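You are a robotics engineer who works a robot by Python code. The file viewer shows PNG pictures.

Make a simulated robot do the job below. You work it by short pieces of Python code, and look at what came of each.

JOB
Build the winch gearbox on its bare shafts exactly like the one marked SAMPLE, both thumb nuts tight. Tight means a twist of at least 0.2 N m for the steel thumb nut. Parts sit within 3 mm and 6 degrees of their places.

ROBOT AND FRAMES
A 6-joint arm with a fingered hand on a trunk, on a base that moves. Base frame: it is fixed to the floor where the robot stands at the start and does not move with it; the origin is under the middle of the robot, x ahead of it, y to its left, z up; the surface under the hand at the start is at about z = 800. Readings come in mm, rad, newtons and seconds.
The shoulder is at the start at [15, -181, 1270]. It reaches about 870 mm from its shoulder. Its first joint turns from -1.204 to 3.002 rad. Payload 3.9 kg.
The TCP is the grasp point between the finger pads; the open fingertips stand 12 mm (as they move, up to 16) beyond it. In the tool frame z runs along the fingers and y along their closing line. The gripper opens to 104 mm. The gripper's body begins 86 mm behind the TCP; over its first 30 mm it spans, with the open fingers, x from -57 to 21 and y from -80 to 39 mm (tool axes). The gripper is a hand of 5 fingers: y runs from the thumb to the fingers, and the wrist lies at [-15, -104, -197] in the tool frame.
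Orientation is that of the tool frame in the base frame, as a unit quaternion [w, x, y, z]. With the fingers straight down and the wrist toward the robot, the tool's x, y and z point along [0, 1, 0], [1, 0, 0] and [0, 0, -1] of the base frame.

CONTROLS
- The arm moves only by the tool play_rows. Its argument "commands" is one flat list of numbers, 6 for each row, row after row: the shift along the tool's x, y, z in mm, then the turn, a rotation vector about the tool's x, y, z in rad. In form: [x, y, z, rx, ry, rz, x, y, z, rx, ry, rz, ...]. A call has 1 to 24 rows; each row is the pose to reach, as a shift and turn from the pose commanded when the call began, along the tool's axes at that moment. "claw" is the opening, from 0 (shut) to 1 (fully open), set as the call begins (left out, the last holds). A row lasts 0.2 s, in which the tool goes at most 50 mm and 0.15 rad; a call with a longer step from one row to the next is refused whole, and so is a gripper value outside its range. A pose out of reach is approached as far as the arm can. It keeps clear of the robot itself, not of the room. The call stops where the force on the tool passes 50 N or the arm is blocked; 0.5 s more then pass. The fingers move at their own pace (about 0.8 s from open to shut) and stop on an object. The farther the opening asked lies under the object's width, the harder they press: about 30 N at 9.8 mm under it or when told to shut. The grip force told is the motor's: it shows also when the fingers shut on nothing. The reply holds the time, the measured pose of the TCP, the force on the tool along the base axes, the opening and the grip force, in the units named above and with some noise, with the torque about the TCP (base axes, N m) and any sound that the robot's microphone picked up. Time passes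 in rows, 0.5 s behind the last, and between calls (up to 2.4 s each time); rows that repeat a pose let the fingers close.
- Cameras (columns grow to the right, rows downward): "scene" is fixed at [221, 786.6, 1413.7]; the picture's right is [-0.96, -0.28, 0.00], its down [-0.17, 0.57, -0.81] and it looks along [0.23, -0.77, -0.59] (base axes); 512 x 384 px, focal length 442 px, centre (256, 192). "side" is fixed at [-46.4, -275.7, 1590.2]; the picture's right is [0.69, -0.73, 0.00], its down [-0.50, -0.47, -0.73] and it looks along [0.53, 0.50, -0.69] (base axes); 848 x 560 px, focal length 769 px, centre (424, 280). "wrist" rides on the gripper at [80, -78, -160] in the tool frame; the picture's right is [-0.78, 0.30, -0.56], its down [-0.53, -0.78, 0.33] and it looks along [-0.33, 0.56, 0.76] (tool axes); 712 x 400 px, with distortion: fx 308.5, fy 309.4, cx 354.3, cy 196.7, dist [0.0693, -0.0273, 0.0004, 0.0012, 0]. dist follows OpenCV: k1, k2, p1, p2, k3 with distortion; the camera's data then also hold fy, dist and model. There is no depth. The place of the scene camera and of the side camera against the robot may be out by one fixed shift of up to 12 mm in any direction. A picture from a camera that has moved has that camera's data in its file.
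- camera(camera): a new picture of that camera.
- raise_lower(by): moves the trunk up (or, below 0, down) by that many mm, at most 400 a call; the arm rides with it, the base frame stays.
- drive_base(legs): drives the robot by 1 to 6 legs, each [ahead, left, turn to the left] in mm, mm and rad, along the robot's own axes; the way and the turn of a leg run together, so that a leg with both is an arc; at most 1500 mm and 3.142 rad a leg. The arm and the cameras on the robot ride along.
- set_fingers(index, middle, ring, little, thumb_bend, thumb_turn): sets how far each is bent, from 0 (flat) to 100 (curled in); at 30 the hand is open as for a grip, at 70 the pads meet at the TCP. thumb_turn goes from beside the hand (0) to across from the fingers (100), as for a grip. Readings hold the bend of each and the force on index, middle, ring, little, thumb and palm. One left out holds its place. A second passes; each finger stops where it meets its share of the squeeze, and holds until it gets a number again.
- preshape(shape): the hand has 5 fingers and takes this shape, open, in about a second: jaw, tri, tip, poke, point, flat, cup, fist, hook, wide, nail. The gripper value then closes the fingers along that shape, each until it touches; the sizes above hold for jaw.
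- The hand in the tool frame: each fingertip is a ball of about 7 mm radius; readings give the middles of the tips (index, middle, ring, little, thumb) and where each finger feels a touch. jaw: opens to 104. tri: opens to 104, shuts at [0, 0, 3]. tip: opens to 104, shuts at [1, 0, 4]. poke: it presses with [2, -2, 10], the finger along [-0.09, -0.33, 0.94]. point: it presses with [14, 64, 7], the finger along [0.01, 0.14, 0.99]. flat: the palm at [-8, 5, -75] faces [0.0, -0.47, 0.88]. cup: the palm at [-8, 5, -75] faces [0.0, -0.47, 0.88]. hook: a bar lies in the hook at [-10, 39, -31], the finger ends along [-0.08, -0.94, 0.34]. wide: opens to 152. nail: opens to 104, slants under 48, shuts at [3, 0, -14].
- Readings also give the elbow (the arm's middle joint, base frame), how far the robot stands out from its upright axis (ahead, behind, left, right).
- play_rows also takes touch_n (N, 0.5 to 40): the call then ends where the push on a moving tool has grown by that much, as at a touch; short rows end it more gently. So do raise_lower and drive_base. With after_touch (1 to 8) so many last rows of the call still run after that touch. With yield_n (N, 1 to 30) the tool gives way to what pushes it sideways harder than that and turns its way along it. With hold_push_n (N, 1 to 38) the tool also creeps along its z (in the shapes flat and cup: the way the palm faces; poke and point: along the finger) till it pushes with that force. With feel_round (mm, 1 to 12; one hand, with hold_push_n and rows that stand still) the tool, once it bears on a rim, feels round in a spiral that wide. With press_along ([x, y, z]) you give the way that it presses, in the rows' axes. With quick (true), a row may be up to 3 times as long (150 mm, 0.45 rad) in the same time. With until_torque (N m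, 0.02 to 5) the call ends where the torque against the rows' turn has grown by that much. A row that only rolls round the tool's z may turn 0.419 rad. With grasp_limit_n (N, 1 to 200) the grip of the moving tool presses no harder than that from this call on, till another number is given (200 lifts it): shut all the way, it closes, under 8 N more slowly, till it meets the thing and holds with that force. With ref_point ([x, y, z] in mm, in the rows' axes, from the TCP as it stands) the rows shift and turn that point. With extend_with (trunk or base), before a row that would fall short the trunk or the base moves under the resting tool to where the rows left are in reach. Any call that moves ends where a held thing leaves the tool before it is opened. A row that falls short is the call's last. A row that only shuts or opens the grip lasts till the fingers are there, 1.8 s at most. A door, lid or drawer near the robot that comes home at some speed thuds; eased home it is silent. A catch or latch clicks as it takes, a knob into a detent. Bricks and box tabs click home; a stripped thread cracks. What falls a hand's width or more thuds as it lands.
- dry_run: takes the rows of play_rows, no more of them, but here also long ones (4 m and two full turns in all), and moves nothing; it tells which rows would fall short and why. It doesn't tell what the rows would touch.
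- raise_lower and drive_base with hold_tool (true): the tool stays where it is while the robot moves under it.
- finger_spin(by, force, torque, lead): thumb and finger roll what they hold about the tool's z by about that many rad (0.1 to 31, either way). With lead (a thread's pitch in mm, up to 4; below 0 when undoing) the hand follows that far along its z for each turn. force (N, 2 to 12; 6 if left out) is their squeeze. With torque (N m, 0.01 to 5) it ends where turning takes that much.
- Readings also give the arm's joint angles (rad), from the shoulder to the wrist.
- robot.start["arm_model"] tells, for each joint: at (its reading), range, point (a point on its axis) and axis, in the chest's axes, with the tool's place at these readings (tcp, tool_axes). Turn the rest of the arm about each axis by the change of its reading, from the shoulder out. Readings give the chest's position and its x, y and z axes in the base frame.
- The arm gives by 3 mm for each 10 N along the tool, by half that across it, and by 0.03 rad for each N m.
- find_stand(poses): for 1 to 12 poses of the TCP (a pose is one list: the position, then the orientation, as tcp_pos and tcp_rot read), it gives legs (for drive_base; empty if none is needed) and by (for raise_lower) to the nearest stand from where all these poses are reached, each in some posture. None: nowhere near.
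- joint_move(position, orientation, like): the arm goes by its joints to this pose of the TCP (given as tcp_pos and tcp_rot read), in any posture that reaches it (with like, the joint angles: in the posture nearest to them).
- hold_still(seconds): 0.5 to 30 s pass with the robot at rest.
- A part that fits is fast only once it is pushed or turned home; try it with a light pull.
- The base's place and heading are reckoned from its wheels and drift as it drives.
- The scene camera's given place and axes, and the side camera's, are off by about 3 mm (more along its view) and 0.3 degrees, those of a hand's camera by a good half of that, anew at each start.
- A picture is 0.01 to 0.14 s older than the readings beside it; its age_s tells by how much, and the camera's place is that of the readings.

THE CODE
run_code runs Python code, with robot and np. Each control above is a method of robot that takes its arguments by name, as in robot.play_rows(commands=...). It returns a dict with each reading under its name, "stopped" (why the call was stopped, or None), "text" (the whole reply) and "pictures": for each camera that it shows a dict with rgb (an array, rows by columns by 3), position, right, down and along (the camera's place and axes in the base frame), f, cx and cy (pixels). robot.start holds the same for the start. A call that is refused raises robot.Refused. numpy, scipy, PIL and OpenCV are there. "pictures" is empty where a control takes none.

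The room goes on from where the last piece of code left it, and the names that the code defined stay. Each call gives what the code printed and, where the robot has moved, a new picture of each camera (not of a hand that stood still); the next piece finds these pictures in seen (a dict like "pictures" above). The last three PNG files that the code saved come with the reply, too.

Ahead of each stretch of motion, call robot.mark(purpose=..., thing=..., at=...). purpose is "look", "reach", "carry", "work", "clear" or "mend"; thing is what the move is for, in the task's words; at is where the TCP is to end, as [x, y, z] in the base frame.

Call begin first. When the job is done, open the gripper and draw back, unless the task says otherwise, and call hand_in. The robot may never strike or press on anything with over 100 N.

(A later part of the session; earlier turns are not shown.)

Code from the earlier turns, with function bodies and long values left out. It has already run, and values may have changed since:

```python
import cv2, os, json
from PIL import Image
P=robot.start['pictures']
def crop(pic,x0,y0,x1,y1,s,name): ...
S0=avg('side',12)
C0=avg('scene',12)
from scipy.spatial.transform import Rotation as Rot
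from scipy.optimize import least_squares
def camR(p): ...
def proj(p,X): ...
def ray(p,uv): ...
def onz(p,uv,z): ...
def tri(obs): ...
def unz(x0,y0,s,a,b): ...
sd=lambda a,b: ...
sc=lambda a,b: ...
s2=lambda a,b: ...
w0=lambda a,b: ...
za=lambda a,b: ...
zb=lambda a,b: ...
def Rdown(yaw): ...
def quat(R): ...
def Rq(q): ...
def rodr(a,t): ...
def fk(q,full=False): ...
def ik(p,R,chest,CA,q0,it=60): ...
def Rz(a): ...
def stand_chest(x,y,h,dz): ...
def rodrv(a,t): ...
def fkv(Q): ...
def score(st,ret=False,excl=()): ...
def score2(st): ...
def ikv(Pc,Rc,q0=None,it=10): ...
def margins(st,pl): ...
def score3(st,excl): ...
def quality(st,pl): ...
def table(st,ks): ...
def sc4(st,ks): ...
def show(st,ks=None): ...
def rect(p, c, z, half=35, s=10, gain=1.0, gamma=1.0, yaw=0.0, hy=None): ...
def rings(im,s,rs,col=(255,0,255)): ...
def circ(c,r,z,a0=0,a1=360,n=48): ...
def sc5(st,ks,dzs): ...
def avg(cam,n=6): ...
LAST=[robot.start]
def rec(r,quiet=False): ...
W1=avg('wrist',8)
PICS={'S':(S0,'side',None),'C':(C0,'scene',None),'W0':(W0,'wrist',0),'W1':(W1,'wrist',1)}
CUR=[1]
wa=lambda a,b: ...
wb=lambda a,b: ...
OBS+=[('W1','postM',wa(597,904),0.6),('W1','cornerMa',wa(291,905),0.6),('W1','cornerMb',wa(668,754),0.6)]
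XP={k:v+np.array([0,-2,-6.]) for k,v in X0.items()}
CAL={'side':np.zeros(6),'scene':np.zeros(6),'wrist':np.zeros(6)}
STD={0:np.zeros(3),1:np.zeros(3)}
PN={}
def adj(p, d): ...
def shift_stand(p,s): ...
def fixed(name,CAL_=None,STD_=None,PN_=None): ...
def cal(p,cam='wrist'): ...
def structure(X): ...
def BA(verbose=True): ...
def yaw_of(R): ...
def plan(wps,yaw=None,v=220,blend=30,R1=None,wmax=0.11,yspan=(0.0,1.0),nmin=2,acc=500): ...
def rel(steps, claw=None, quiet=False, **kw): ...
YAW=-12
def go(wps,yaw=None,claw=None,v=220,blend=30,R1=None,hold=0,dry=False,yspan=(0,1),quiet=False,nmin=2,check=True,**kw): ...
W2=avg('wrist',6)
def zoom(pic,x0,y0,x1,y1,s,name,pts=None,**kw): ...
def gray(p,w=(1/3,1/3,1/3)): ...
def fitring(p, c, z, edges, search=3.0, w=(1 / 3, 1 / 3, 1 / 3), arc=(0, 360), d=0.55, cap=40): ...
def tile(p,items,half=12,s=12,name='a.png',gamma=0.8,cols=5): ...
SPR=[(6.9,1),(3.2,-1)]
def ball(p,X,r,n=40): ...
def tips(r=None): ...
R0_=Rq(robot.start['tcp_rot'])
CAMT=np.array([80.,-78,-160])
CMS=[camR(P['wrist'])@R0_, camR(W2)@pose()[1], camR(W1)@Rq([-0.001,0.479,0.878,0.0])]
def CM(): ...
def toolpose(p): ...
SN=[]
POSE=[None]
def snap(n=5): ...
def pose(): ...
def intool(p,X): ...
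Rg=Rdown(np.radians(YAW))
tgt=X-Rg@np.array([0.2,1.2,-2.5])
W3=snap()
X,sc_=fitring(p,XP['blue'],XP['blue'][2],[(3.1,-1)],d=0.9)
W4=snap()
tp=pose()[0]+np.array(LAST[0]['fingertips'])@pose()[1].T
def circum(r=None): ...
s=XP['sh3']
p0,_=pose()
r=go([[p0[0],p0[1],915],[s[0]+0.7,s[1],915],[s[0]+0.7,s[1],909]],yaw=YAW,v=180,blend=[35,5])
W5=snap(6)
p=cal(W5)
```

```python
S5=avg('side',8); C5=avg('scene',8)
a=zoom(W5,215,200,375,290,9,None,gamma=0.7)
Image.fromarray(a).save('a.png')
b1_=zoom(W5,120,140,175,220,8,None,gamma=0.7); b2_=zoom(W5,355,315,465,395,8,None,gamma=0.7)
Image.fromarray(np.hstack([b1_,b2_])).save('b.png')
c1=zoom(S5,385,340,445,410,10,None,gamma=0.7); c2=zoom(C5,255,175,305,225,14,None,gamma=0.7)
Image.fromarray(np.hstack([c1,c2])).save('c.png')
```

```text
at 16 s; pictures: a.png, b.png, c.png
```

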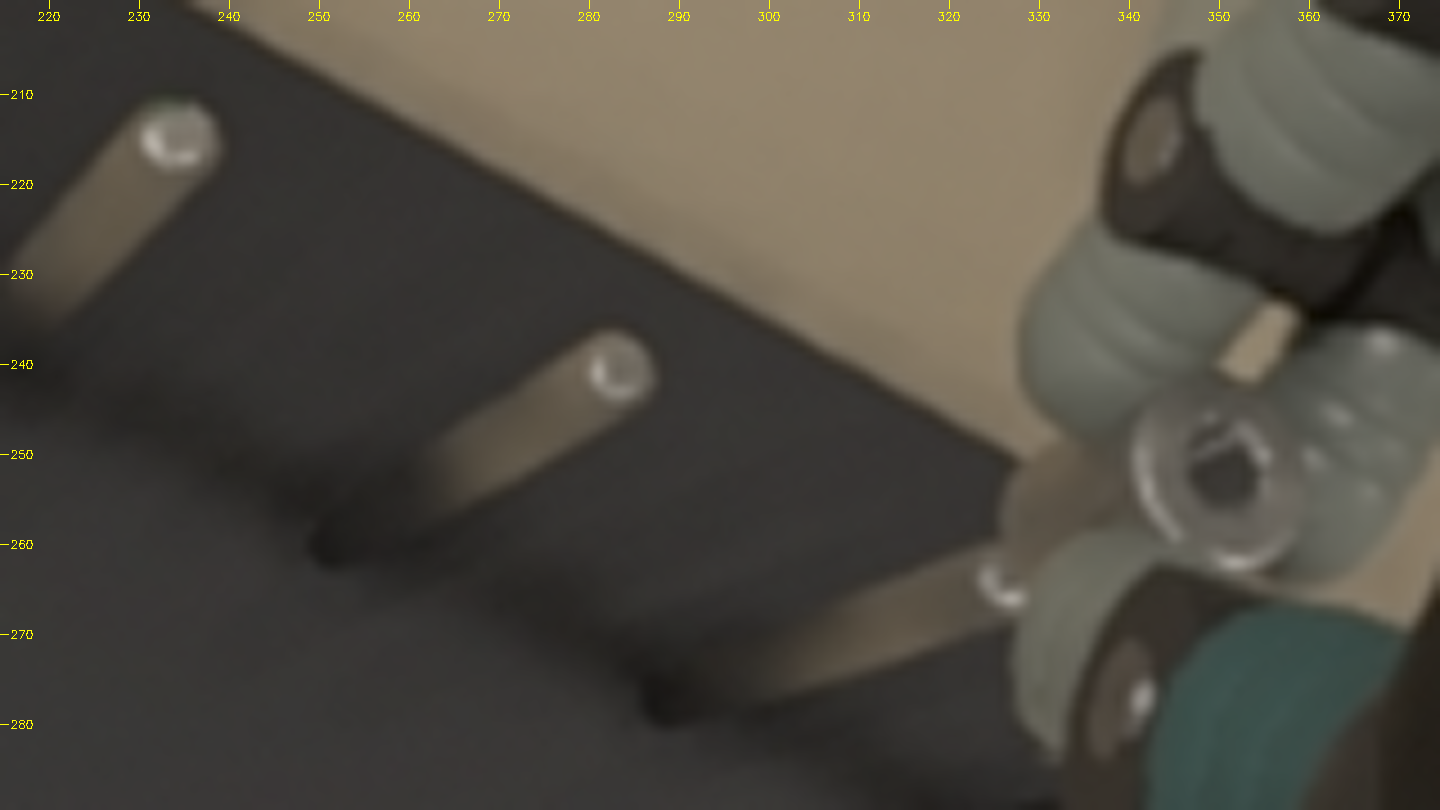

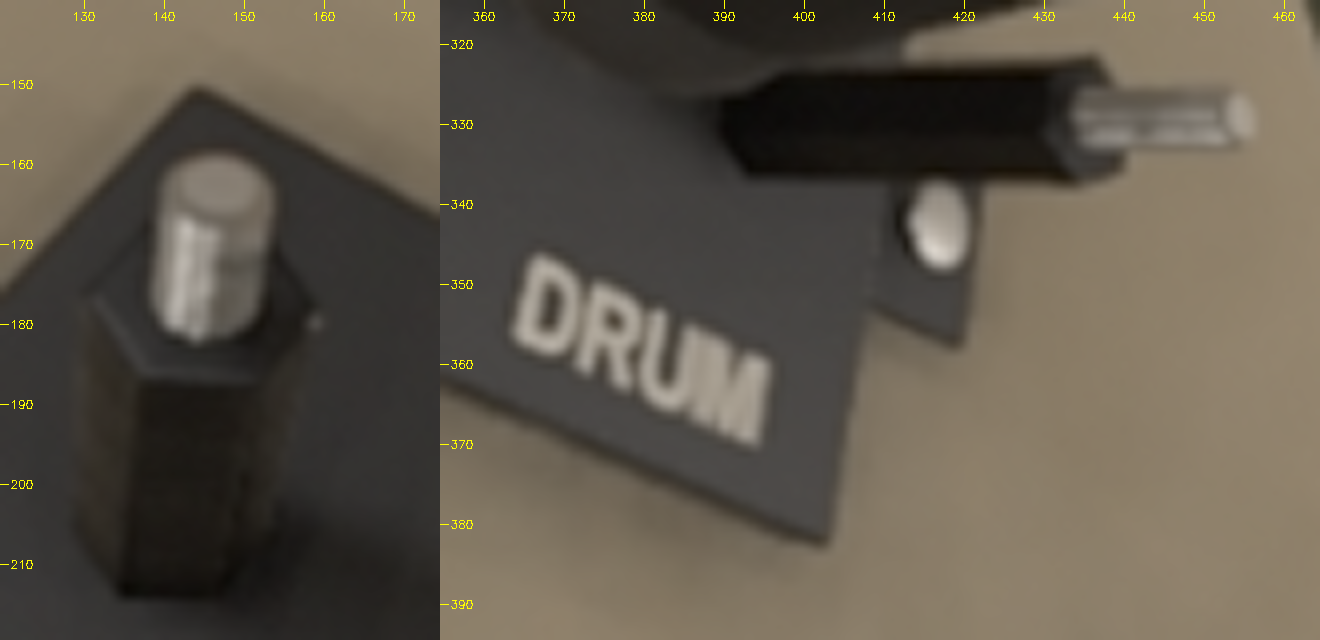

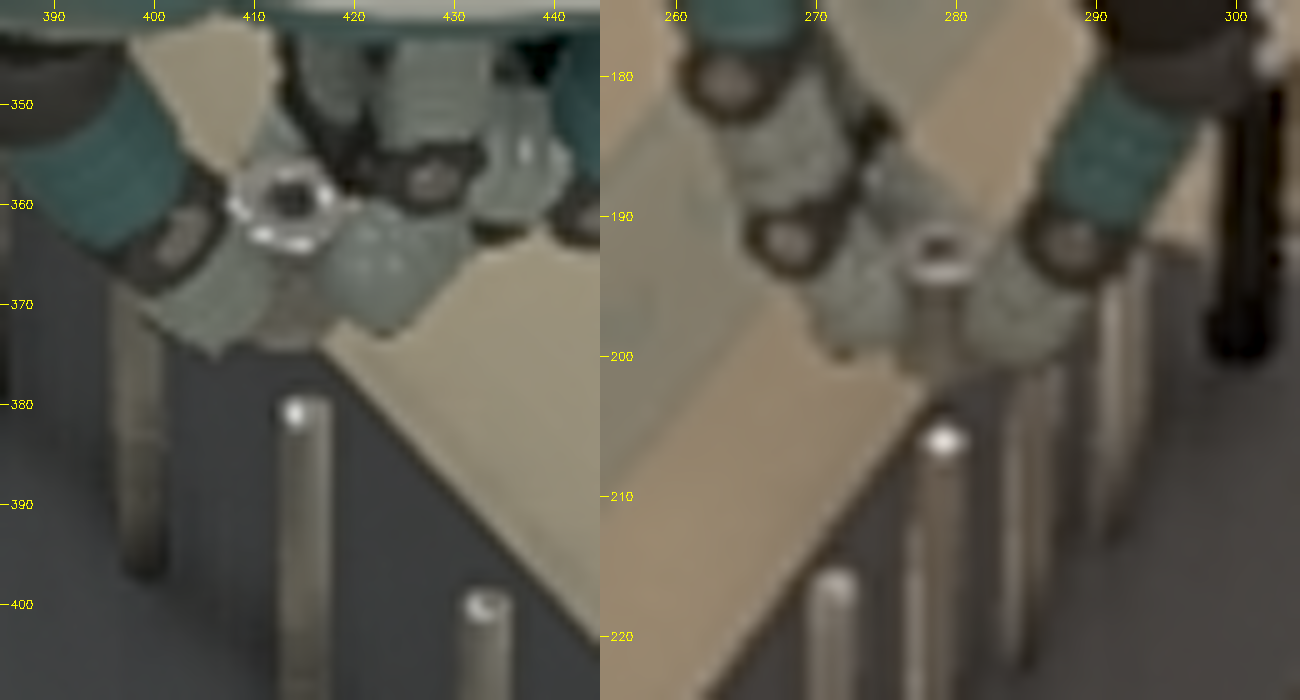

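```python
import inspect
def BA(verbose=True,pn=(0.6,0.003)):
    pk=sorted({o[1] for o in OBS}); wk=[n for n,v in PICS.items() if v[1]=='wrist']; sk=[s for s in STD if s!=CUR[0]]
    x0=np.r_[CAL['side'],CAL['scene'],CAL['wrist'],np.ravel([STD[s] for s in sk]),np.ravel([PN.get(n,np.zeros(6)) for n in wk]),np.ravel([XP[k] for k in pk])]
    def unpack(x):
        C={'side':x[:6],'scene':x[6:12],'wrist':x[12:18]}; i=18
        S={s:x[i+3*j:i+3*j+3] for j,s in enumerate(sk)}; i+=3*len(sk); S[CUR[0]]=np.zeros(3)
        N={n:x[i+6*j:i+6*j+6] for j,n in enumerate(wk)}; i+=6*len(wk)
        return C,S,N,{k:x[i+3*j:i+3*j+3] for j,k in enumerate(pk)}
    by={n:[o for o in OBS if o[0]==n] for n in PICS}
    def fun(x,rep=False):
        C,S,N,X=unpack(x); r=[]
        for n,os_ in by.items():
            if not os_: continue
            e=proj(fixed(n,C,S,N),[X[o[1]] for o in os_])-np.array([o[2] for o in os_])
            if rep: print(n,'rms %.2f'%np.sqrt((e**2).mean()),[(o[1],np.round(a,1).tolist()) for o,a in zip(os_,e) if np.abs(a).max()>2.2*o[3]],np.round(N[n]*[1,1,1,1e3,1e3,1e3],1) if n in N else '')
            r.extend((e/np.array([o[3] for o in os_])[:,None]).ravel())
        ts=C['side'][:3]@camR(S0); tc=C['scene'][:3]@camR(C0)
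        r.extend((ts-tc)/5); r.extend((ts+tc)/2/9); r.extend(C['side'][3:]/0.007); r.extend(C['scene'][3:]/0.007)
        r.extend(C['wrist']/[1.5,1.5,2,.003,.003,.003])
        for s in sk: r.extend(S[s]/[6,6,0.01])
        for n in wk: r.extend(N[n]/np.repeat(pn,3))
        r.extend(structure(X)); return np.array(r)
    sol=least_squares(fun,x0,x_scale='jac',loss='soft_l1',f_scale=2,max_nfev=25)
    C,S,N,X=unpack(sol.x); CAL.update(C); STD.update(S); PN.update(N); XP.update(X)
    if verbose:
        fun(sol.x,True)
        for k,v in C.items(): print(k,np.round(v[:3],1),np.round(v[3:],4))
        print({s:np.round(v,3) for s,v in S.items()})
    return sol
PICS['W5']=(W5,'wrist',1); p=cal(W5)
ua=lambda a,b:unz(215,200,9,a,b); ub=lambda a,b:unz(120,140,8,a,b); uc=lambda a,b:unz(355,315,8,a-440,b); ud=lambda a,b:unz(60,130,4,a,b)
OBS+=[('W5','sh1',ua(181,133),.3),('W5','sh2',ua(622,369),.3),('W5','postM',ub(215,185),.3),('W5','postD',uc(1241,116),.3),('W5','cornerMb',ub(198,85),.4),('W5','cornerDa',uc(829,541),.5),('W5','screwD',uc(940,224),.5),('W5','screwM',ud(107,211),.5),('W5','cornerMa',ud(5,449),.6)]
for k,e,dd in [('sp1',SPR,.7),('sp2',SPR,.7),('sp3',SPR,.7),('sp4',SPR,.7),('sp6',SPR,.7),('green',[(3.1,-1)],.9),('orange',[(3.1,-1)],.9)]:
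    X,sc_=fitring(p,XP[k],XP[k][2],e,search=5,d=dd); print(k,np.round(X-XP[k],1),round(sc_)); OBS.append(('W5',k,proj(p,X)[0],0.3))
OBS+=[('W5','h1',ua(1221,470),.3),('S','h1',unz(385,340,10,289,198),.3),('C','h1',unz(255,175,14,938-600,249),.3)]; XP['h1']=np.array([364,130,912.])
sol=BA()
print({k:np.round(XP[k],1).tolist() for k in ['h1','sh1','sh3','sh5','postM','postD','cornerMa','green','sp7']})
pf=fixed('W5'); print('h1 in cam-tool',intool(pf,XP['h1']), 'read',LAST[0]['tcp_pos'],'cam tool',toolpose(W5)[0],toolpose(pf)[0],toolpose(pf)[1][:,2])
```

```text
sp1 [-1.7  1.9  0. ] 40
sp2 [-1.9  1.9  0. ] 37
sp3 [-1.9  2.1  0. ] 39
sp4 [-1.7  2.8  0. ] 36
sp6 [-2.1  3.2  0. ] 34
green [-1.2  2.   0. ] 30
orange [-1.1  1.6  0. ] 36
S rms 0.16 [] 
C rms 0.22 [] 
W0 rms 0.25 [] [ 0.1 -0.1 -0.3  0.7 -0.4  0.3]
W1 rms 0.14 [] [ 0.  -0.  -0.1 -0.1  1.4  0.2]
W2 rms 0.10 [] [ 0.1  0.   0.9 -1.4 -1.6  0.5]
W3 rms 0.04 [] [-0.8 -0.3 -0.6  1.2 -2.2 -0.5]
W5 rms 0.10 [] [0.4 0.3 0.2 0.6 2.4 0.6]
side [-4.7  2.4  6.9] [-0.0009  0.0053  0.0019]
scene [-1.8  8.7 -2.6] [0.0003 0.0064 0.0035]
wrist [-0.  -0.2 -0.1] [ 0.001  -0.0005  0.0011]
{0: array([-4.826e+00,  1.853e+00, -1.000e-03]), 1: array([0., 0., 0.])}
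{'h1': [364.6, 132.0, 910.9], 'sh1': [377.0, 197.9, 875.9], 'sh3': [364.1, 128.9, 875.9], 'sh5': [351.3, 59.8, 875.9], 'postM': [386.6, 249.6, 883.4], 'postD': [341.7, 8.3, 883.4], 'cornerMa': [351.5, 278.2, 807.7], 'green': [481.4, 203.3, 817.6], 'sp7': [529.9, 9.4, 847.3]}
h1 in cam-tool [ 0.33258781  0.88156099 -2.422251  ] read [363.8, 130.8, 908.0] cam tool [363.36665506 132.43653612 908.09620341] [363.63965896 131.81668425 908.42268778] [ 0.00524529  0.00199691 -0.99998425]
at 16 s; pictures: none, as the robot has not moved
```

```python
# landmarks by patch matching, taken from the fitted picture W5
def patch(p,X,half,s=4):
    a=(np.arange(int(2*half*s))+0.5)/s-half; A,B=np.meshgrid(a,a,indexing='ij')
    uv=proj(p,np.stack([X[0]+A,X[1]+B,np.full_like(A,X[2])],-1).reshape(-1,3)).reshape(A.shape+(2,)).astype(np.float32)
    ok=(uv[...,0].min()>0)&(uv[...,0].max()<p['rgb'].shape[1]-1)&(uv[...,1].min()>0)&(uv[...,1].max()<p['rgb'].shape[0]-1)
    return cv2.remap(gray(p),uv[...,0],uv[...,1],cv2.INTER_CUBIC),ok
LM={}
def addlm(name,p,X,half): 
    t,ok=patch(p,X,half)
    if ok: LM[name]=(np.array(X,float),half,t)
def match(p,name,search=5):
    X,half,t=LM[name]; im,ok=patch(p,X,half+search)
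    if not patch(p,X,half)[1]: return None,0
    m=cv2.matchTemplate(im,t,cv2.TM_CCOEFF_NORMED); i,j=np.unravel_index(m.argmax(),m.shape)
    if i in(0,m.shape[0]-1) or j in (0,m.shape[1]-1): return None,0
    di=0.5*(m[i-1,j]-m[i+1,j])/(m[i-1,j]-2*m[i,j]+m[i+1,j]); dj=0.5*(m[i,j-1]-m[i,j+1])/(m[i,j-1]-2*m[i,j]+m[i,j+1])
    return X+np.array([(i+di)/4-search,(j+dj)/4-search,0]),m[i,j]
def locate(w,thr=0.85,verbose=True,names=None):
    p=cal(w); p0_=p
    for itn,sr in enumerate((6,2)):
        ob=[]
        for n in (names or LM):
            X,m=match(p,n,sr)
            if m>thr: ob.append((n,LM[n][0],proj(p,X)[0],m))
        if len(ob)<2: print('few landmarks',[o[0] for o in ob]); return p
        Xs=np.array([o[1] for o in ob]); U=np.array([o[2] for o in ob])
        f=lambda d:np.r_[((proj(adj(p0_,d),Xs)-U)/0.25).ravel(),d[:3]/1.0,d[3:]/0.004]
        so=least_squares(f,np.zeros(6),loss='soft_l1',x_scale=[1,1,1,.004,.004,.004]); p=adj(p0_,so.x)
    e=np.linalg.norm(proj(p,Xs)-U,axis=1)
    if verbose: print('locate',len(ob),'rms %.2f'%np.sqrt((e**2).mean()),[(o[0],round(a,1)) for o,a in zip(ob,e) if a>0.6],np.round(so.x*[1,1,1,1e3,1e3,1e3],1))
    return p
pf=fixed('W5'); zb0=XP['cornerMa'][2]
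for n,uv,h in [('M',ud(160,430),7),('OT',ud(245,472),7),('R',ud(370,515),7),('DR',uc(565,315),7),('UM',uc(715,395),7)]: addlm(n,pf,onz(pf,uv,zb0),h)
for n in ('cornerMa','cornerMb','cornerDa'): addlm(n,pf,XP[n],5)
for n in ('postM','postD'): addlm(n,pf,XP[n],3.5)
addlm('screwM',pf,XP['screwM'],8)
for n in ('sh1','sh2'): addlm(n,pf,XP[n],4)
for n in ('green','orange'): addlm(n,pf,XP[n],10)
for n in ('sp1','sp2','sp3','sp4','sp6'): addlm(n,pf,XP[n],7)
pl_=locate(W5)
h=XP['h1']; zoom(W5,305,230,375,280,10,'a.png',lines=[proj(pf,circ(h,7,h[2])),proj(pf,circ(h,7,h[2]-18)),proj(pf,circ(XP['sh3'],3,XP['sh3'][2]-1))],gamma=0.7)
H1=intool(pf,h); d=XP['sh3']+[0,0,18+3]-h; print(d)
r=rel([d*[.6,.6,.3],d*[1,1,.75],d])
W6=snap(6); p6=locate(W6); a,R=toolpose(p6); print('held top',a+R@H1,'shaft',XP['sh3'],R[:,2],circum())
h=a+R@H1; zoom(W6,305,230,375,280,10,'b.png',lines=[proj(p6,circ(h,7,h[2])),proj(p6,circ(h,7,h[2]-18)),proj(p6,circ(XP['sh3'],3,XP['sh3'][2]-1))],gamma=0.7)
```

```text
locate 20 rms 0.01 [] [0.4 0.3 0.2 0.5 2.4 0.6]
[ -0.43263213  -3.0994451  -13.93577804]
t 17.6 stop: None tcp [362.9 128.7 893.2] yaw -11.9 tilt [ 0.003 -0.003] F [0.9, 0.4, 0.5] w 6.6 gf 11.5 ff [6.3, 6.3, 0.0, 0.1, 9.5, 0.0]
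locate 18 rms 0.15 [] [-0.9  0.2  0.3 -0.5  0.2  3.7]
held top [363.76678884 128.67260567 897.00516109] shaft [364.12619655 128.85149381 875.91428838] [ 5.18774724e-03 -2.88145753e-04 -9.99986502e-01] (array([ 0.03246177, -0.25900345]), np.float64(11.241776971663784))
at 18 s; pictures: scene, wrist, side, a.png, b.png
```

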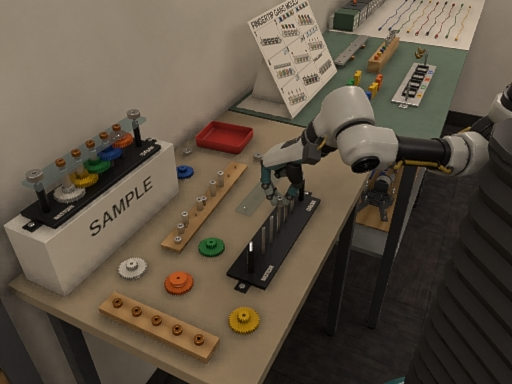

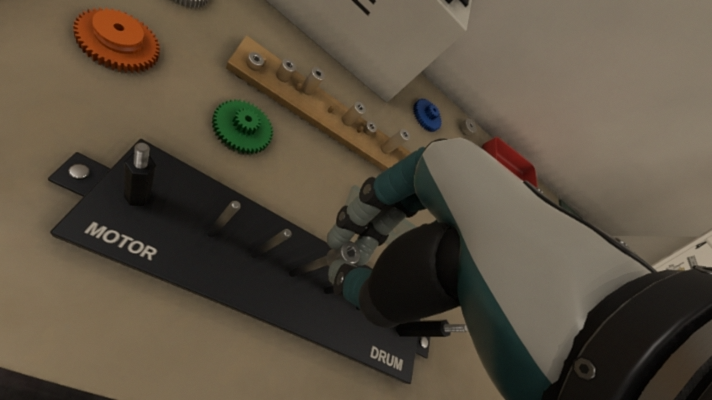

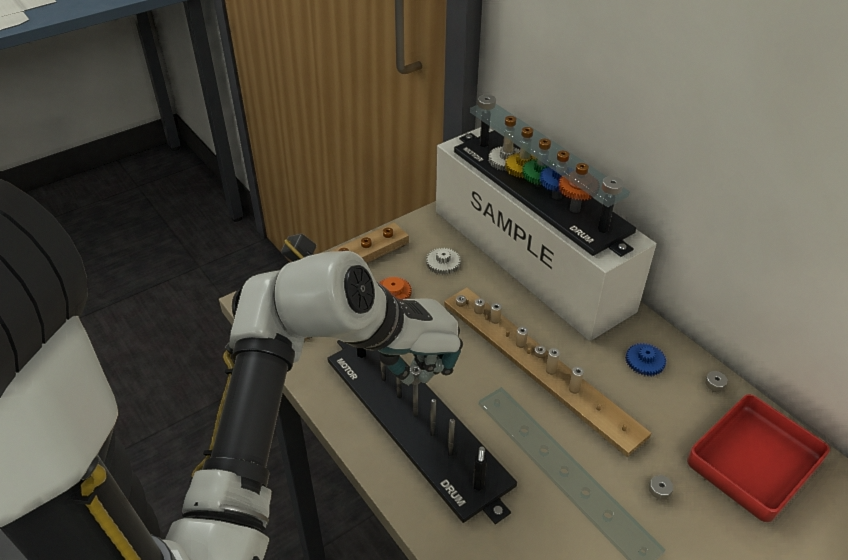

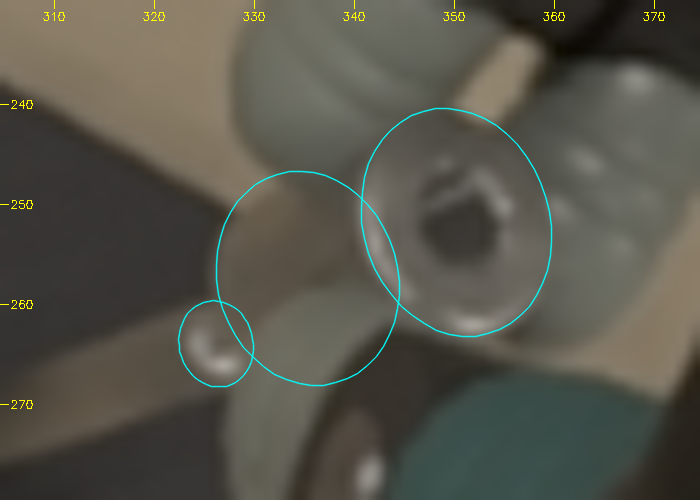

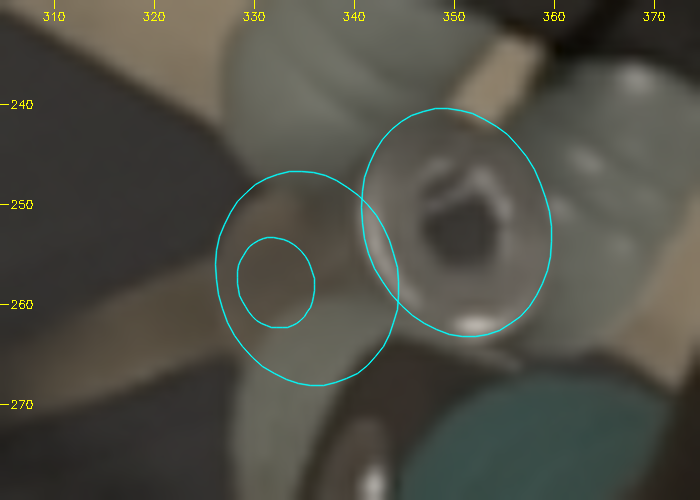

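```python
POSE[0]=(LAST[0]['clock'],)+toolpose(p6)
def line(d,step=5.0,first=None):
    d=np.array(d,float); n=max(1,int(np.ceil(np.linalg.norm(d)/step))); out=[d*(i+1)/n for i in range(n)]
    if first is not None: out=[o+np.array(first) for o in out]
    return out
r=rel(line([0,0,-43],4.5,first=[0.3,0.15,0]),touch_n=3); print(r['text'][:200])
W7=snap(); p7=locate(W7); print(toolpose(p7)[0])
```

```text
t 20.0 stop: None tcp [362.5 126.4 851.7] yaw -11.8 tilt [ 0.004 -0.002] F [-0.2, 2.1, 0.4] w 4.5 gf 12.0 ff [6.8, 5.0, 0.0, 0.1, 9.7, 0.0]
clock: 20.0
tcp_pos: [362.5, 126.4, 851.7]
tcp_rot: [0.002, 0.776, 0.631, 0.001]
force: [-0.2, 2.1, 0.4]
wrist_torque: [-0.04, 0.03, 0.0]
width: 4.5
gripper_force: 12.0
shape: tri
bend: [70.0, 70.0, 1
locate 13 rms 0.21 [] [-0.5  0.  -0.1  1.9 -0.5  2.2]
[363.77233679 128.37362966 851.65649223]
at 20 s; pictures: scene, wrist, side
```

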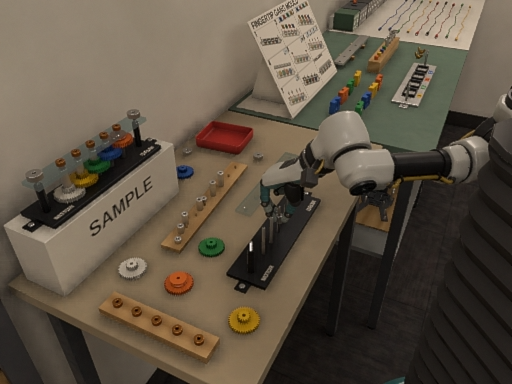

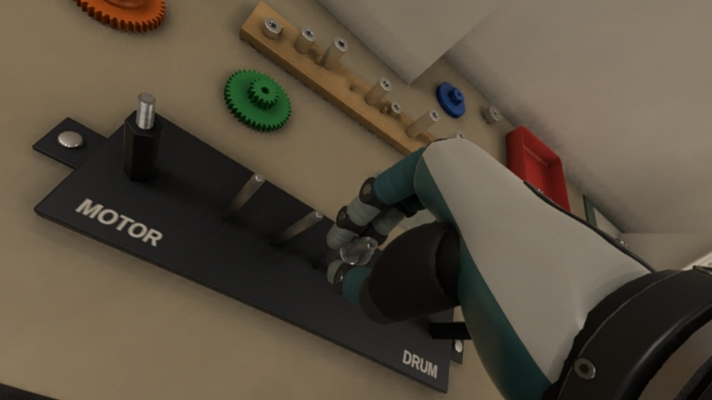

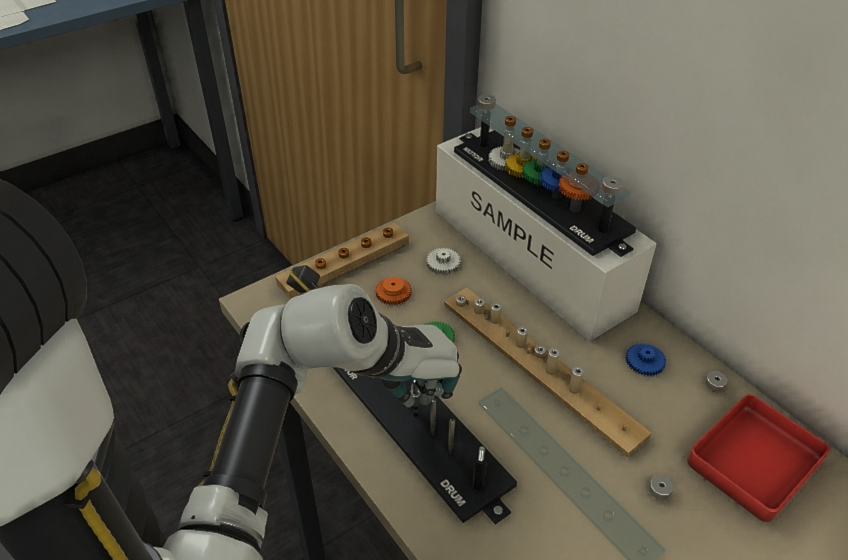

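```python
p3=fixed('W3')
for n in ('sp4','sp5','sp6','sp7'): addlm(n,p3,XP[n],7.5)
addlm('blue',p3,XP['blue'],10); addlm('nutA',p3,XP['nutA'],10)
def here(w=None,verbose=True):
    w=w or snap(); p=locate(w,thr=0.8,verbose=verbose); POSE[0]=(LAST[0]['clock'],)+toolpose(p); return p
def go2(wps,yaw=None,claw=None,lead=0,v=220,blend=30,yspan=(0,1),R1=None,quiet=False,**kw):
    rows,X=plan(wps,yaw,v,blend,R1,yspan=yspan)
    if len(rows)+lead>24: rows,X=plan(wps,yaw,v*1.3,blend,R1,yspan=yspan)
    rows=np.vstack([np.zeros((lead,6)),rows]); cmd=[float(a) for a in rows.ravel()]
    d=robot.dry_run(commands=cmd)
    if not d['text'].startswith('every row is in reach'): print('DRY:',d['text']); raise RuntimeError('dry run')
    if claw is not None: kw['claw']=claw
    return rec(robot.play_rows(commands=cmd,**kw),quiet)
GC=np.array([0.1,-0.3])   # where the pinch closes, tool x,y
def tcp_for(X,ztool,yaw,gc=None):
    gc=GC if gc is None else gc
    return np.array(X)-Rdown(np.radians(yaw))@np.array([gc[0],gc[1],ztool])
def f3(a): return [float(round(b,1)) for b in a]
POSE[0]=(LAST[0]['clock'],)+toolpose(p7)
robot.mark(purpose='clear',thing='18 mm spacer',at=[364,129,905])
r=rec(robot.play_rows(commands=[0.]*6,claw=0.3))
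POSE[0]=(LAST[0]['clock'],)+toolpose(p7)
t=tcp_for(XP['sp7'],-10.5,YAW); p0=pose()[0]
robot.mark(purpose='reach',thing='36 mm spacer',at=f3(t))
r=go2([[p0[0],p0[1],915],[t[0],t[1],905],t+[0,0,26]],yaw=YAW,blend=[22,25])
p=here(); X,sc_=fitring(p,XP['sp7'],XP['sp7'][2],SPR); print(X-XP['sp7'],sc_,intool(p,X))
```

```text
t 21.5 stop: None tcp [363.8 127.9 851.6] yaw -11.6 tilt [ 0.003 -0.003] F [-0.2, 0.7, 0.0] w 32.2 gf 0.1 ff [0.1, 0.1, 0.1, 0.0, 0.0, 0.1]
t 24.0 stop: None tcp [527.5   8.4 861. ] yaw -12.2 tilt [-0.    -0.003] F [-0.6, -0.1, 0.3] w 32.2 gf 0.0 ff [0.1, 0.1, 0.0, 0.1, 0.0, 0.0]
locate 5 rms 0.17 [] [-0.2  0.2  0.3 -1.6 -0.6 -0.9]
[-2.50000000e-01 -1.77635684e-15  0.00000000e+00] 43.72303581237793 [ 0.6354112   1.27246464 14.66187328]
at 24 s; pictures: scene, wrist, side
```

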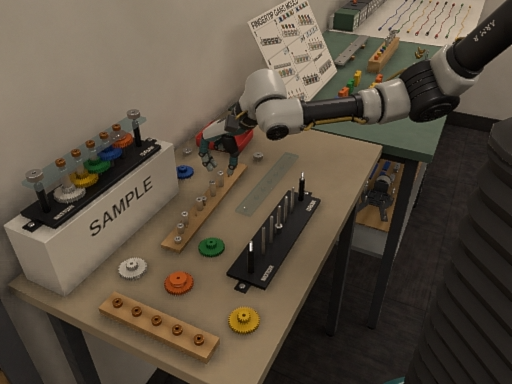

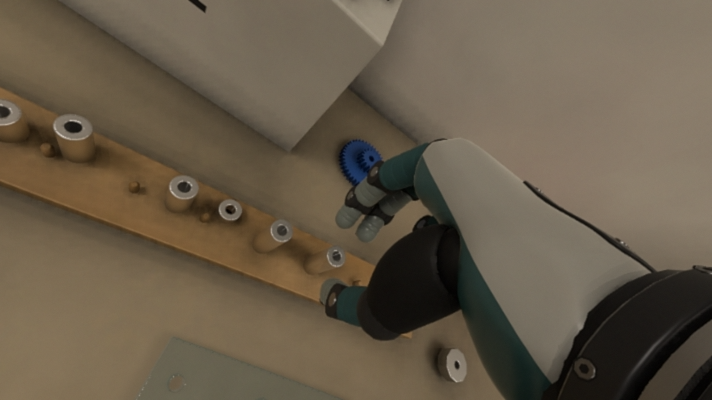

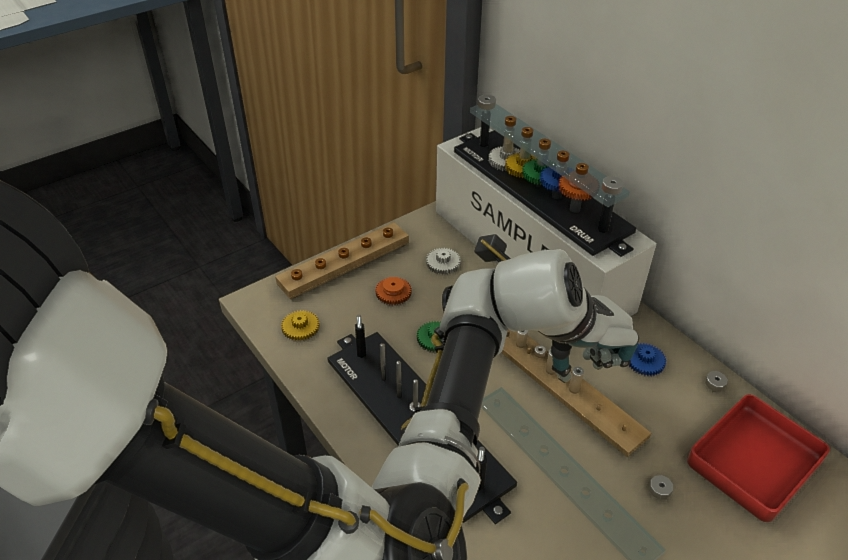

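```python
def grab(X,ztool,yaw,limit=12,gc=None):
    t=tcp_for(X,ztool,yaw,gc); p0=pose()[0]
    go([[t[0],t[1],t[2]+0.55*(p0[2]-t[2])],t],yaw=yaw,v=80,blend=8,quiet=True)
    p=here(verbose=False); pre=intool(p,X); a=pose()[0]
    e=tcp_for(X,pre[2],yaw,gc)-a; e[2]=0
    if np.linalg.norm(e)<0.5: e*=0
    print('before closing, part in tool',np.round(pre,2))
    rel([e],claw=0.0,grasp_limit_n=limit)
    p=here(verbose=False); print('circum',circum(),LAST[0]['fingertips'])
    return intool(p,X)[2]
def heldfit(w,p,ztool,edges,search=2.0,c0=None,**kw):
    a,R=toolpose(p); c0=circum()[0] if c0 is None else c0
    X=a+R@np.r_[c0,ztool]; X2,sc_=fitring(p,X,X[2],edges,search=search,**kw); return X2,sc_
def showheld(w,p,h,rs,target,name='a.png',box=(300,222,380,282),s=8):
    L=[proj(p,circ(h,r_,h[2]-dz)) for r_,dz in rs]+[proj(p,circ(target,3,target[2]-1))]
    a=zoom(w,*box,s,None,gamma=0.7,lines=L); b=zoom(w,*box,s,None,gamma=0.7)
    im=cv2.addWeighted(a,0.5,b,0.5,0)
    if name: Image.fromarray(im).save(name)
    return im
def fixedview(h,rs,target,half=22):
    ims=[]
    for cam,n,s in (('side','S',10),('scene','C',14)):
        w=avg(cam,6); p=dict(fixed(n)); p['rgb']=w['rgb']; p['f32']=w['f32']; c=proj(p,h-[0,0,10])[0]; hh=240//s
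        L=[proj(p,circ(h,r_,h[2]-dz)) for r_,dz in rs]+[proj(p,circ(target,3,target[2]-1))]
        box=(int(c[0])-hh,int(c[1])-hh,int(c[0])+hh,int(c[1])+hh)
        im=cv2.addWeighted(zoom(p,*box,s,None,gamma=0.7,lines=L),0.5,zoom(p,*box,s,None,gamma=0.7),0.5,0); ims.append(cv2.resize(im,(480,480)))
    return ims
zt=grab(X,-10.5,YAW); LM.pop('sp7',None)
s=XP['sh5']; p0=pose()[0]; t=tcp_for(s+[0,0,36+6],zt,YAW)
robot.mark(purpose='carry',thing='36 mm spacer',at=f3([t[0],t[1],853]))
r=go2([[p0[0],p0[1],t[2]+8],t+[0,0,8],t],yaw=YAW,v=180,blend=[35,6])
w=snap(6); p=here(w); h,sc_=heldfit(w,p,zt,[(6.9,0),(3.2,-1)]); print('held',h,sc_,intool(p,h),circum(),'to go',s+[0,0,36]-h)
rs=[(7,0),(7,36)]
Image.fromarray(np.hstack([showheld(w,p,h,rs,s,None)]+fixedview(h,rs,s))).save('a.png')
```

```text
before closing, part in tool [-0.54 -1.73 -9.43]
t 25.8 stop: None tcp [530.6   8.7 837.9] yaw -12.2 tilt [-0.    -0.003] F [0.3, 0.0, 0.2] w 19.2 gf 0.1 ff [0.0, 0.0, 0.0, 0.0, 0.1, 0.1]
circum (array([-0.95848232,  0.70061581]), np.float64(17.42178011993882)) [[8.7, 15.2, 4.1], [-8.3, 16.5, 3.9], [-24.8, -7.4, -55.6], [-35.9, -8.1, -61.9], [-0.1, -16.7, 3.3]]
t 29.4 stop: None tcp [350.4  57.6 907.7] yaw -12.2 tilt [ 0.003 -0.003] F [0.0, -0.8, 0.1] w 3.1 gf 12.4 ff [7.2, 5.3, 0.0, 0.0, 11.5, 0.0]
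locate 16 rms 0.49 [('R', np.float64(1.4)), ('cornerMb', np.float64(0.7))] [-1.  -0.1 -0.5 -1.8  1.2 -0. ]
held [353.57428565  58.81885073 917.25590988] 35.538753509521484 [ 0.10160839  2.00039018 -9.44147547] (array([-0.83933023,  0.71990823]), np.float64(11.920062628797913)) to go [-2.27290202  1.03015689 -5.33948316]
at 29 s; pictures: scene, wrist, side, a.png
```

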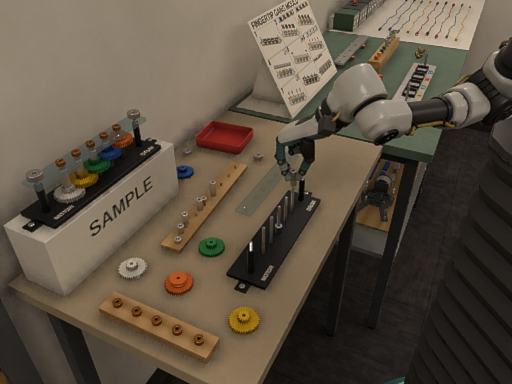

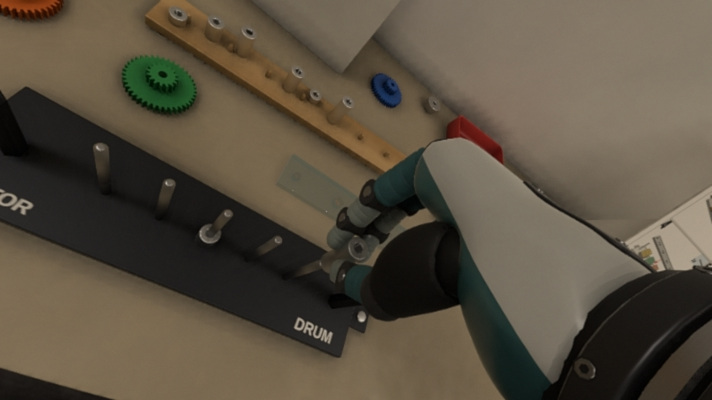

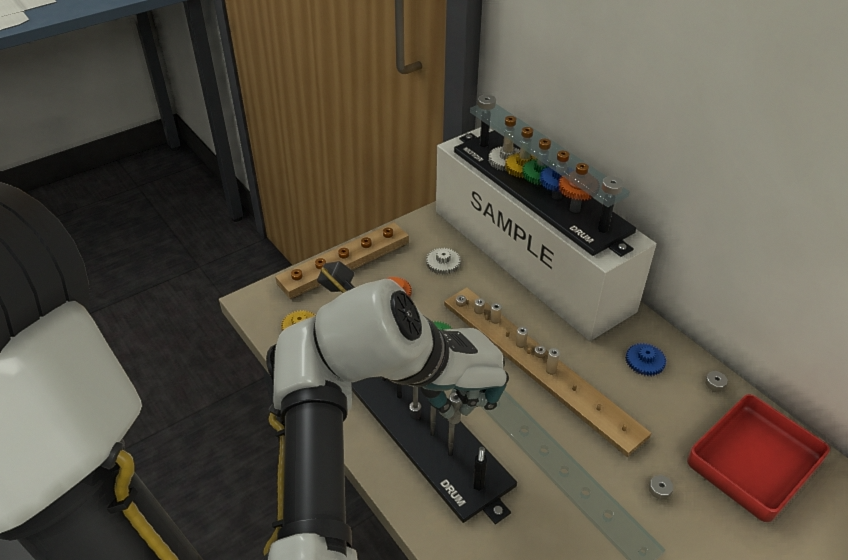

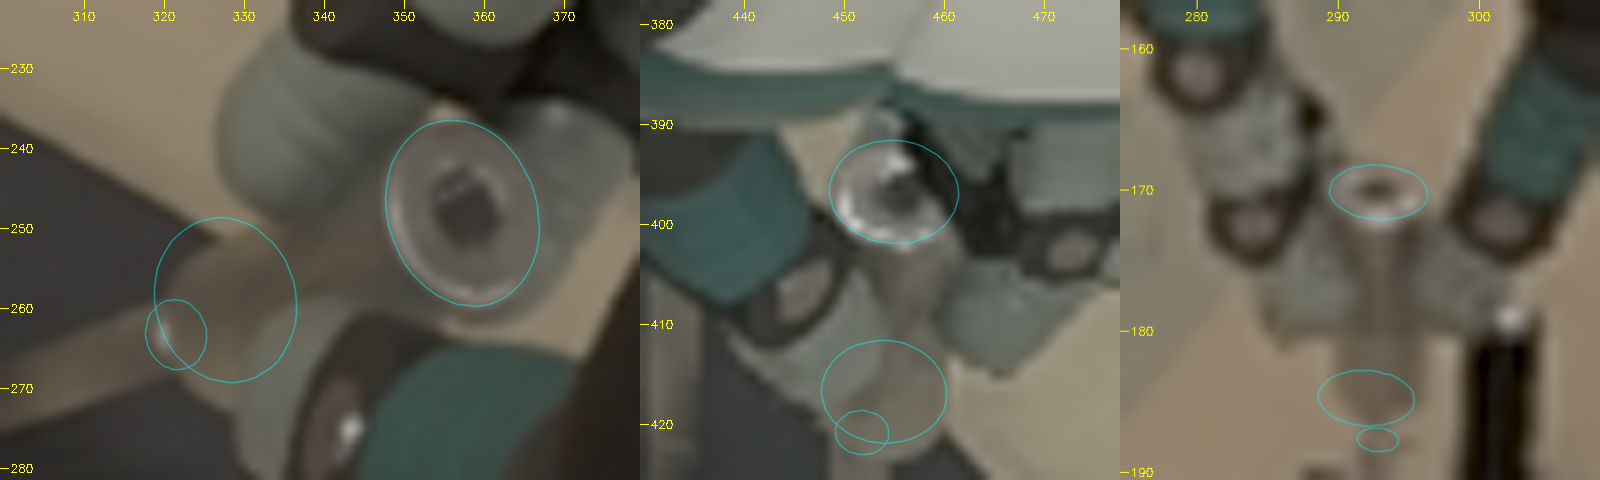

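```python
Sx=avg('side',10); Cx=avg('scene',10); wx=avg('wrist',10)
def withimg(p,w): q=dict(p); q['rgb']=w['rgb']; q['f32']=w['f32']; return q
pS,pC,pW=withimg(fixed('S'),Sx),withimg(fixed('C'),Cx),withimg(p,wx)
a=zoom(pW,305,230,375,285,12,None,gamma=0.8,gain=1.6,step=5)
b=zoom(pS,440,385,470,440,12,None,gamma=0.9,gain=1.4,step=5)
c=zoom(pC,282,162,304,195,20,None,gamma=0.9,gain=1.4,step=5)
Image.fromarray(np.hstack([a,b,c])).save('a.png')
```

```text
at 29 s; pictures: a.png
```

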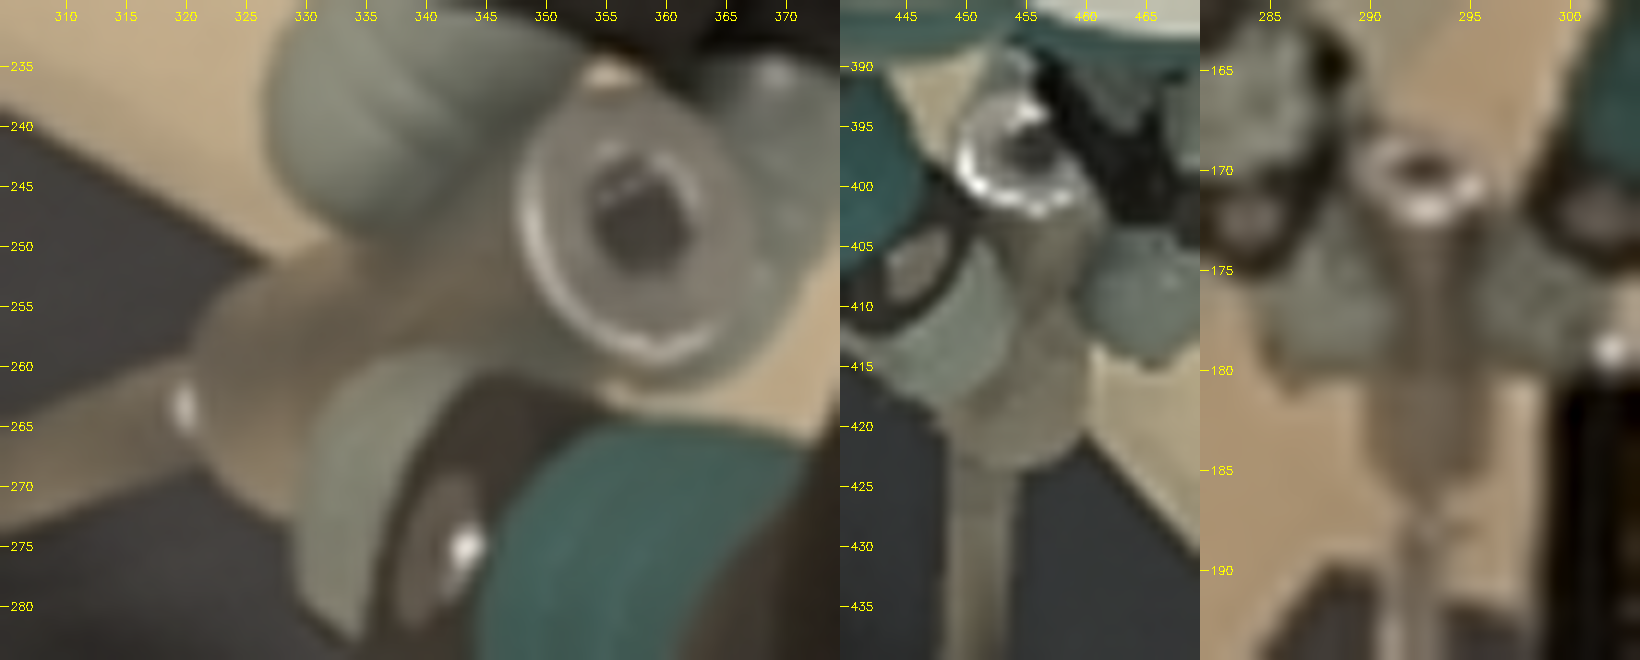

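```python
def circ3(c,ax,r,n=72):
    ax=ax/np.linalg.norm(ax); a=np.cross(ax,[1,0,0.]); a/=np.linalg.norm(a); b=np.cross(ax,a); t=np.linspace(0,2*np.pi,n)
    return c+r*(np.cos(t)[:,None]*a+np.sin(t)[:,None]*b)
def hulld(p,top,bot,r,pts):
    ax=top-bot; uv=np.vstack([proj(p,circ3(top,ax,r)),proj(p,circ3(bot,ax,r))])
    from scipy.spatial import ConvexHull
    eq=ConvexHull(uv).equations; return (np.array(pts)@eq[:,:2].T+eq[:,2]).max(1)
uw=lambda a,b:unz(305,230,12,a,b); us=lambda a,b:unz(440,385,12,a-840,b); uc_=lambda a,b:unz(282,162,20,a-1200,b)
E=[(pW,[357.5,248.1],[uw(*q) for q in [(193,340),(187,400),(200,460),(240,505),(280,523),(235,285),(280,258),(330,240)]]),
   (pS,us(1026,153),[us(*q) for q in [(940,420),(965,455),(1010,470),(1060,462),(1087,420),(1090,360)]]),
   (pC,uc_(1426,173),[uc_(*q) for q in [(1365,400),(1367,450),(1395,490),(1460,490),(1490,450),(1493,400)]])]
def cyl(x): top=x[:3]; return top,top+np.array([x[3],x[4],-np.sqrt(36**2-x[3]**2-x[4]**2)])
def f(x):
    top,bot=cyl(x); return np.concatenate([np.r_[proj(p_,top)[0]-c_,hulld(p_,top,bot,6.95,pts_)] for p_,c_,pts_ in E])
so=least_squares(f,np.r_[h,0,0]); top,bot=cyl(so.x); print(top,bot,so.x[3:],np.round(so.fun,1)); print('shaft',XP['sh5'],intool(pW,top),intool(pW,bot))
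for p_ in (pS,pC): print(proj(p_,XP['sh5']-[0,0,12]))
```

```text
[353.70194744  58.37363139 916.5318892 ] [351.46555626  57.19828062 880.62064994] [-2.23639118 -1.17535076] [-0.1  0.1 -0.1 -0.2  0.3  0.4  0.4  0.3  0.4 -0.3  0.2 -0.  -0.3 -0.2
 -0.1  0.2  0.2  0.  -0.   0.1 -0.1 -0.2 -0.3 -0.4 -0.4 -0.3]
shaft [351.30138364  59.84900762 875.91642672] [-0.30447791  2.21775119 -8.71582277] [-1.81384295  0.2174052  27.19685512]
[[451.45554279 426.57941744]]
[[292.5069741  191.92876435]]
at 29 s; pictures: none, as the robot has not moved
```

```python
def thread(bot,axis,tip,depth,gap=2.0,touch=3,step=4.5,turn=0.0,**kw):
    # bring the part's foot over the tip (upright), then down by depth below the tip
    p0,R0=pose(); ax=np.array(axis,float)/np.linalg.norm(axis); c=np.cross(ax,[0,0,1.]); rv=c/ max(np.linalg.norm(c),1e-9)*np.arcsin(np.linalg.norm(c))
    Rc=Rot.from_rotvec(rv).as_matrix(); gap=min(gap,bot[2]-tip[2])
    p1=np.array(tip)+[0,0,gap]+Rc@(p0-bot); rows=[]
    n=2 if np.linalg.norm((p1-p0)[:2])>0.8 or np.linalg.norm(rv)>0.02 else 1
    for i in range(n):
        f_=(i+1)/n; d=(p1-p0)*[1,1,f_] if n==1 or i else (p1-p0)*[.7,.7,.4]; rows.append(np.r_[d@R0,(rv*(1 if i==n-1 else .7))@R0])
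    D=gap+depth; m=int(np.ceil(D/step))
    for i in range(m):
        f_=(i+1)/m; rows.append(np.r_[(p1-p0-[0,0,D*f_])@R0,Rot.from_matrix(R0.T@Rz(turn*f_)@Rc@R0).as_rotvec()])
    return rec(robot.play_rows(commands=[float(a) for a in np.ravel(rows)],touch_n=touch,**kw))
r=thread(bot,top-bot,XP['sh5'],48)
w=snap(); p=here(w); print(pose()[0])
```

```text
t 32.6 stop: None tcp [348.9  60.5 855.7] yaw -12.1 tilt [0.064 0.039] F [0.7, 0.1, 0.5] w 3.2 gf 8.5 ff [6.1, 4.4, 0.0, 0.0, 7.8, 0.0]
locate 8 rms 0.31 [] [-0.1  0.4 -0.1  0.4  2.2  1.6]
[349.46817447  60.37564099 854.4801873 ]
at 33 s; pictures: scene, wrist, side
```

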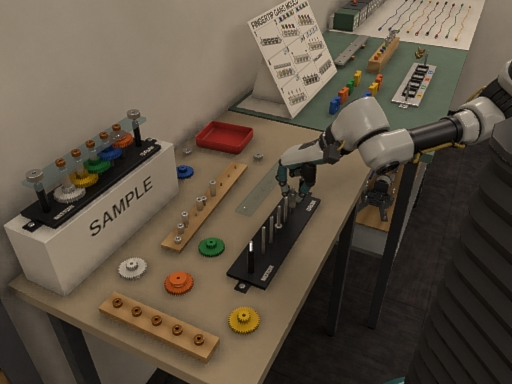

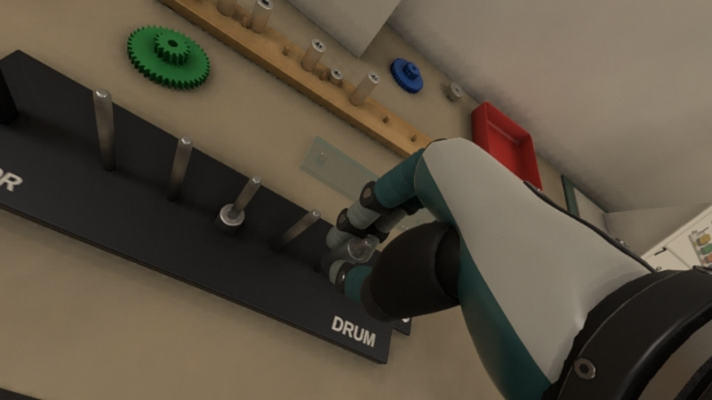

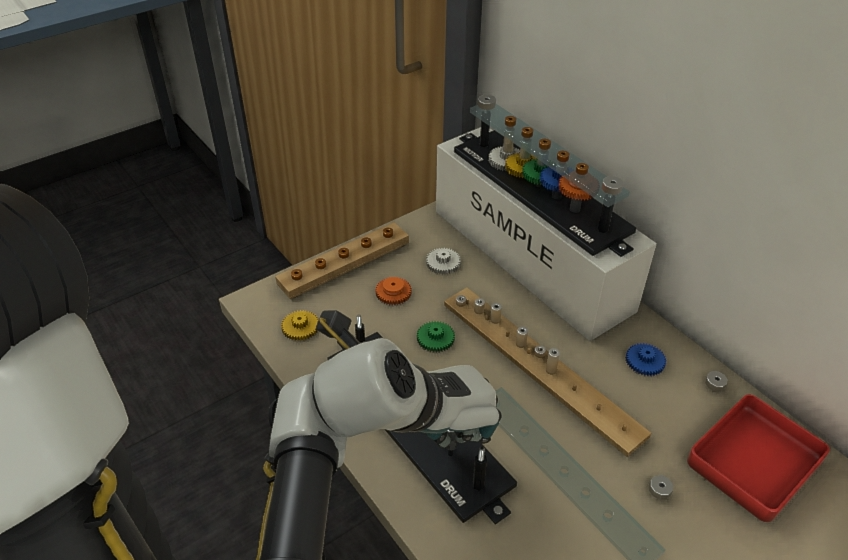

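```python
def keep(): POSE[0]=(LAST[0]['clock'],)+POSE[0][1:]
def release(claw=0.3,thing=''):
    p0=pose()[0]; robot.mark(purpose='clear',thing=thing,at=f3(p0+[0,0,50]))
    ok=POSE[0][0]==LAST[0]['clock']; rec(robot.play_rows(commands=[0.]*6,claw=claw),True)
    if ok: keep()
def grab(X,ztool,yaw,limit=12,gc=None,tol=0.9):
    t=tcp_for(X,ztool,yaw,gc); p0=pose()[0]
    go([[t[0],t[1],t[2]+0.55*(p0[2]-t[2])],t],yaw=yaw,v=80,blend=8,quiet=True)
    p=here(verbose=False); pre=intool(p,X); a=pose()[0]
    e=tcp_for(X,pre[2],yaw,gc)-a; e[2]=0
    print('before closing, part in tool',np.round(pre,2))
    if np.linalg.norm(e)>tol: rel([e],quiet=True)
    rec(robot.play_rows(commands=[0.]*6,claw=0.0,grasp_limit_n=limit))
    p=here(verbose=False); print('circum',circum(),LAST[0]['fingertips'],'in tool',intool(p,X))
    return intool(p,X)[2]
release(thing='36 mm spacer')
t=tcp_for(XP['sp4'],-7,YAW); p0=pose()[0]
robot.mark(purpose='reach',thing='27 mm spacer',at=f3(t))
r=go2([[p0[0],p0[1],915],[t[0],t[1],900],t+[0,0,24]],yaw=YAW,blend=[22,25],yspan=(0.15,0.9))
w=snap(); p=here(w); X,sc_=fitring(p,XP['sp4'],XP['sp4'][2],SPR); print(X-XP['sp4'],sc_,intool(p,X))
zb_=XP['sp1'][2]-9
Image.fromarray(np.vstack([rect(p,[548,140],zb_,25,6,gamma=.7,yaw=np.radians(-6),hy=110),rect(withimg(fixed('S'),S0),[548,140],zb_,25,6,gamma=.7,yaw=np.radians(-6),hy=110)])).save('a.png')
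```

```text
t 37.4 stop: None tcp [543.9 106.1 853.5] yaw -12.0 tilt [-0.007 -0.008] F [0.4, 0.1, -0.6] w 30.7 gf 0.1 ff [0.0, 0.0, 0.0, 0.1, 0.0, 0.0]
locate 4 rms 0.11 [] [ 0.3 -0.3 -0.  -0.9  1.9  1.1]
[-0.15 -0.2   0.  ] 49.2684440612793 [-0.57307763 -0.23442665 16.53001712]
at 37 s; pictures: scene, wrist, side, a.png
```

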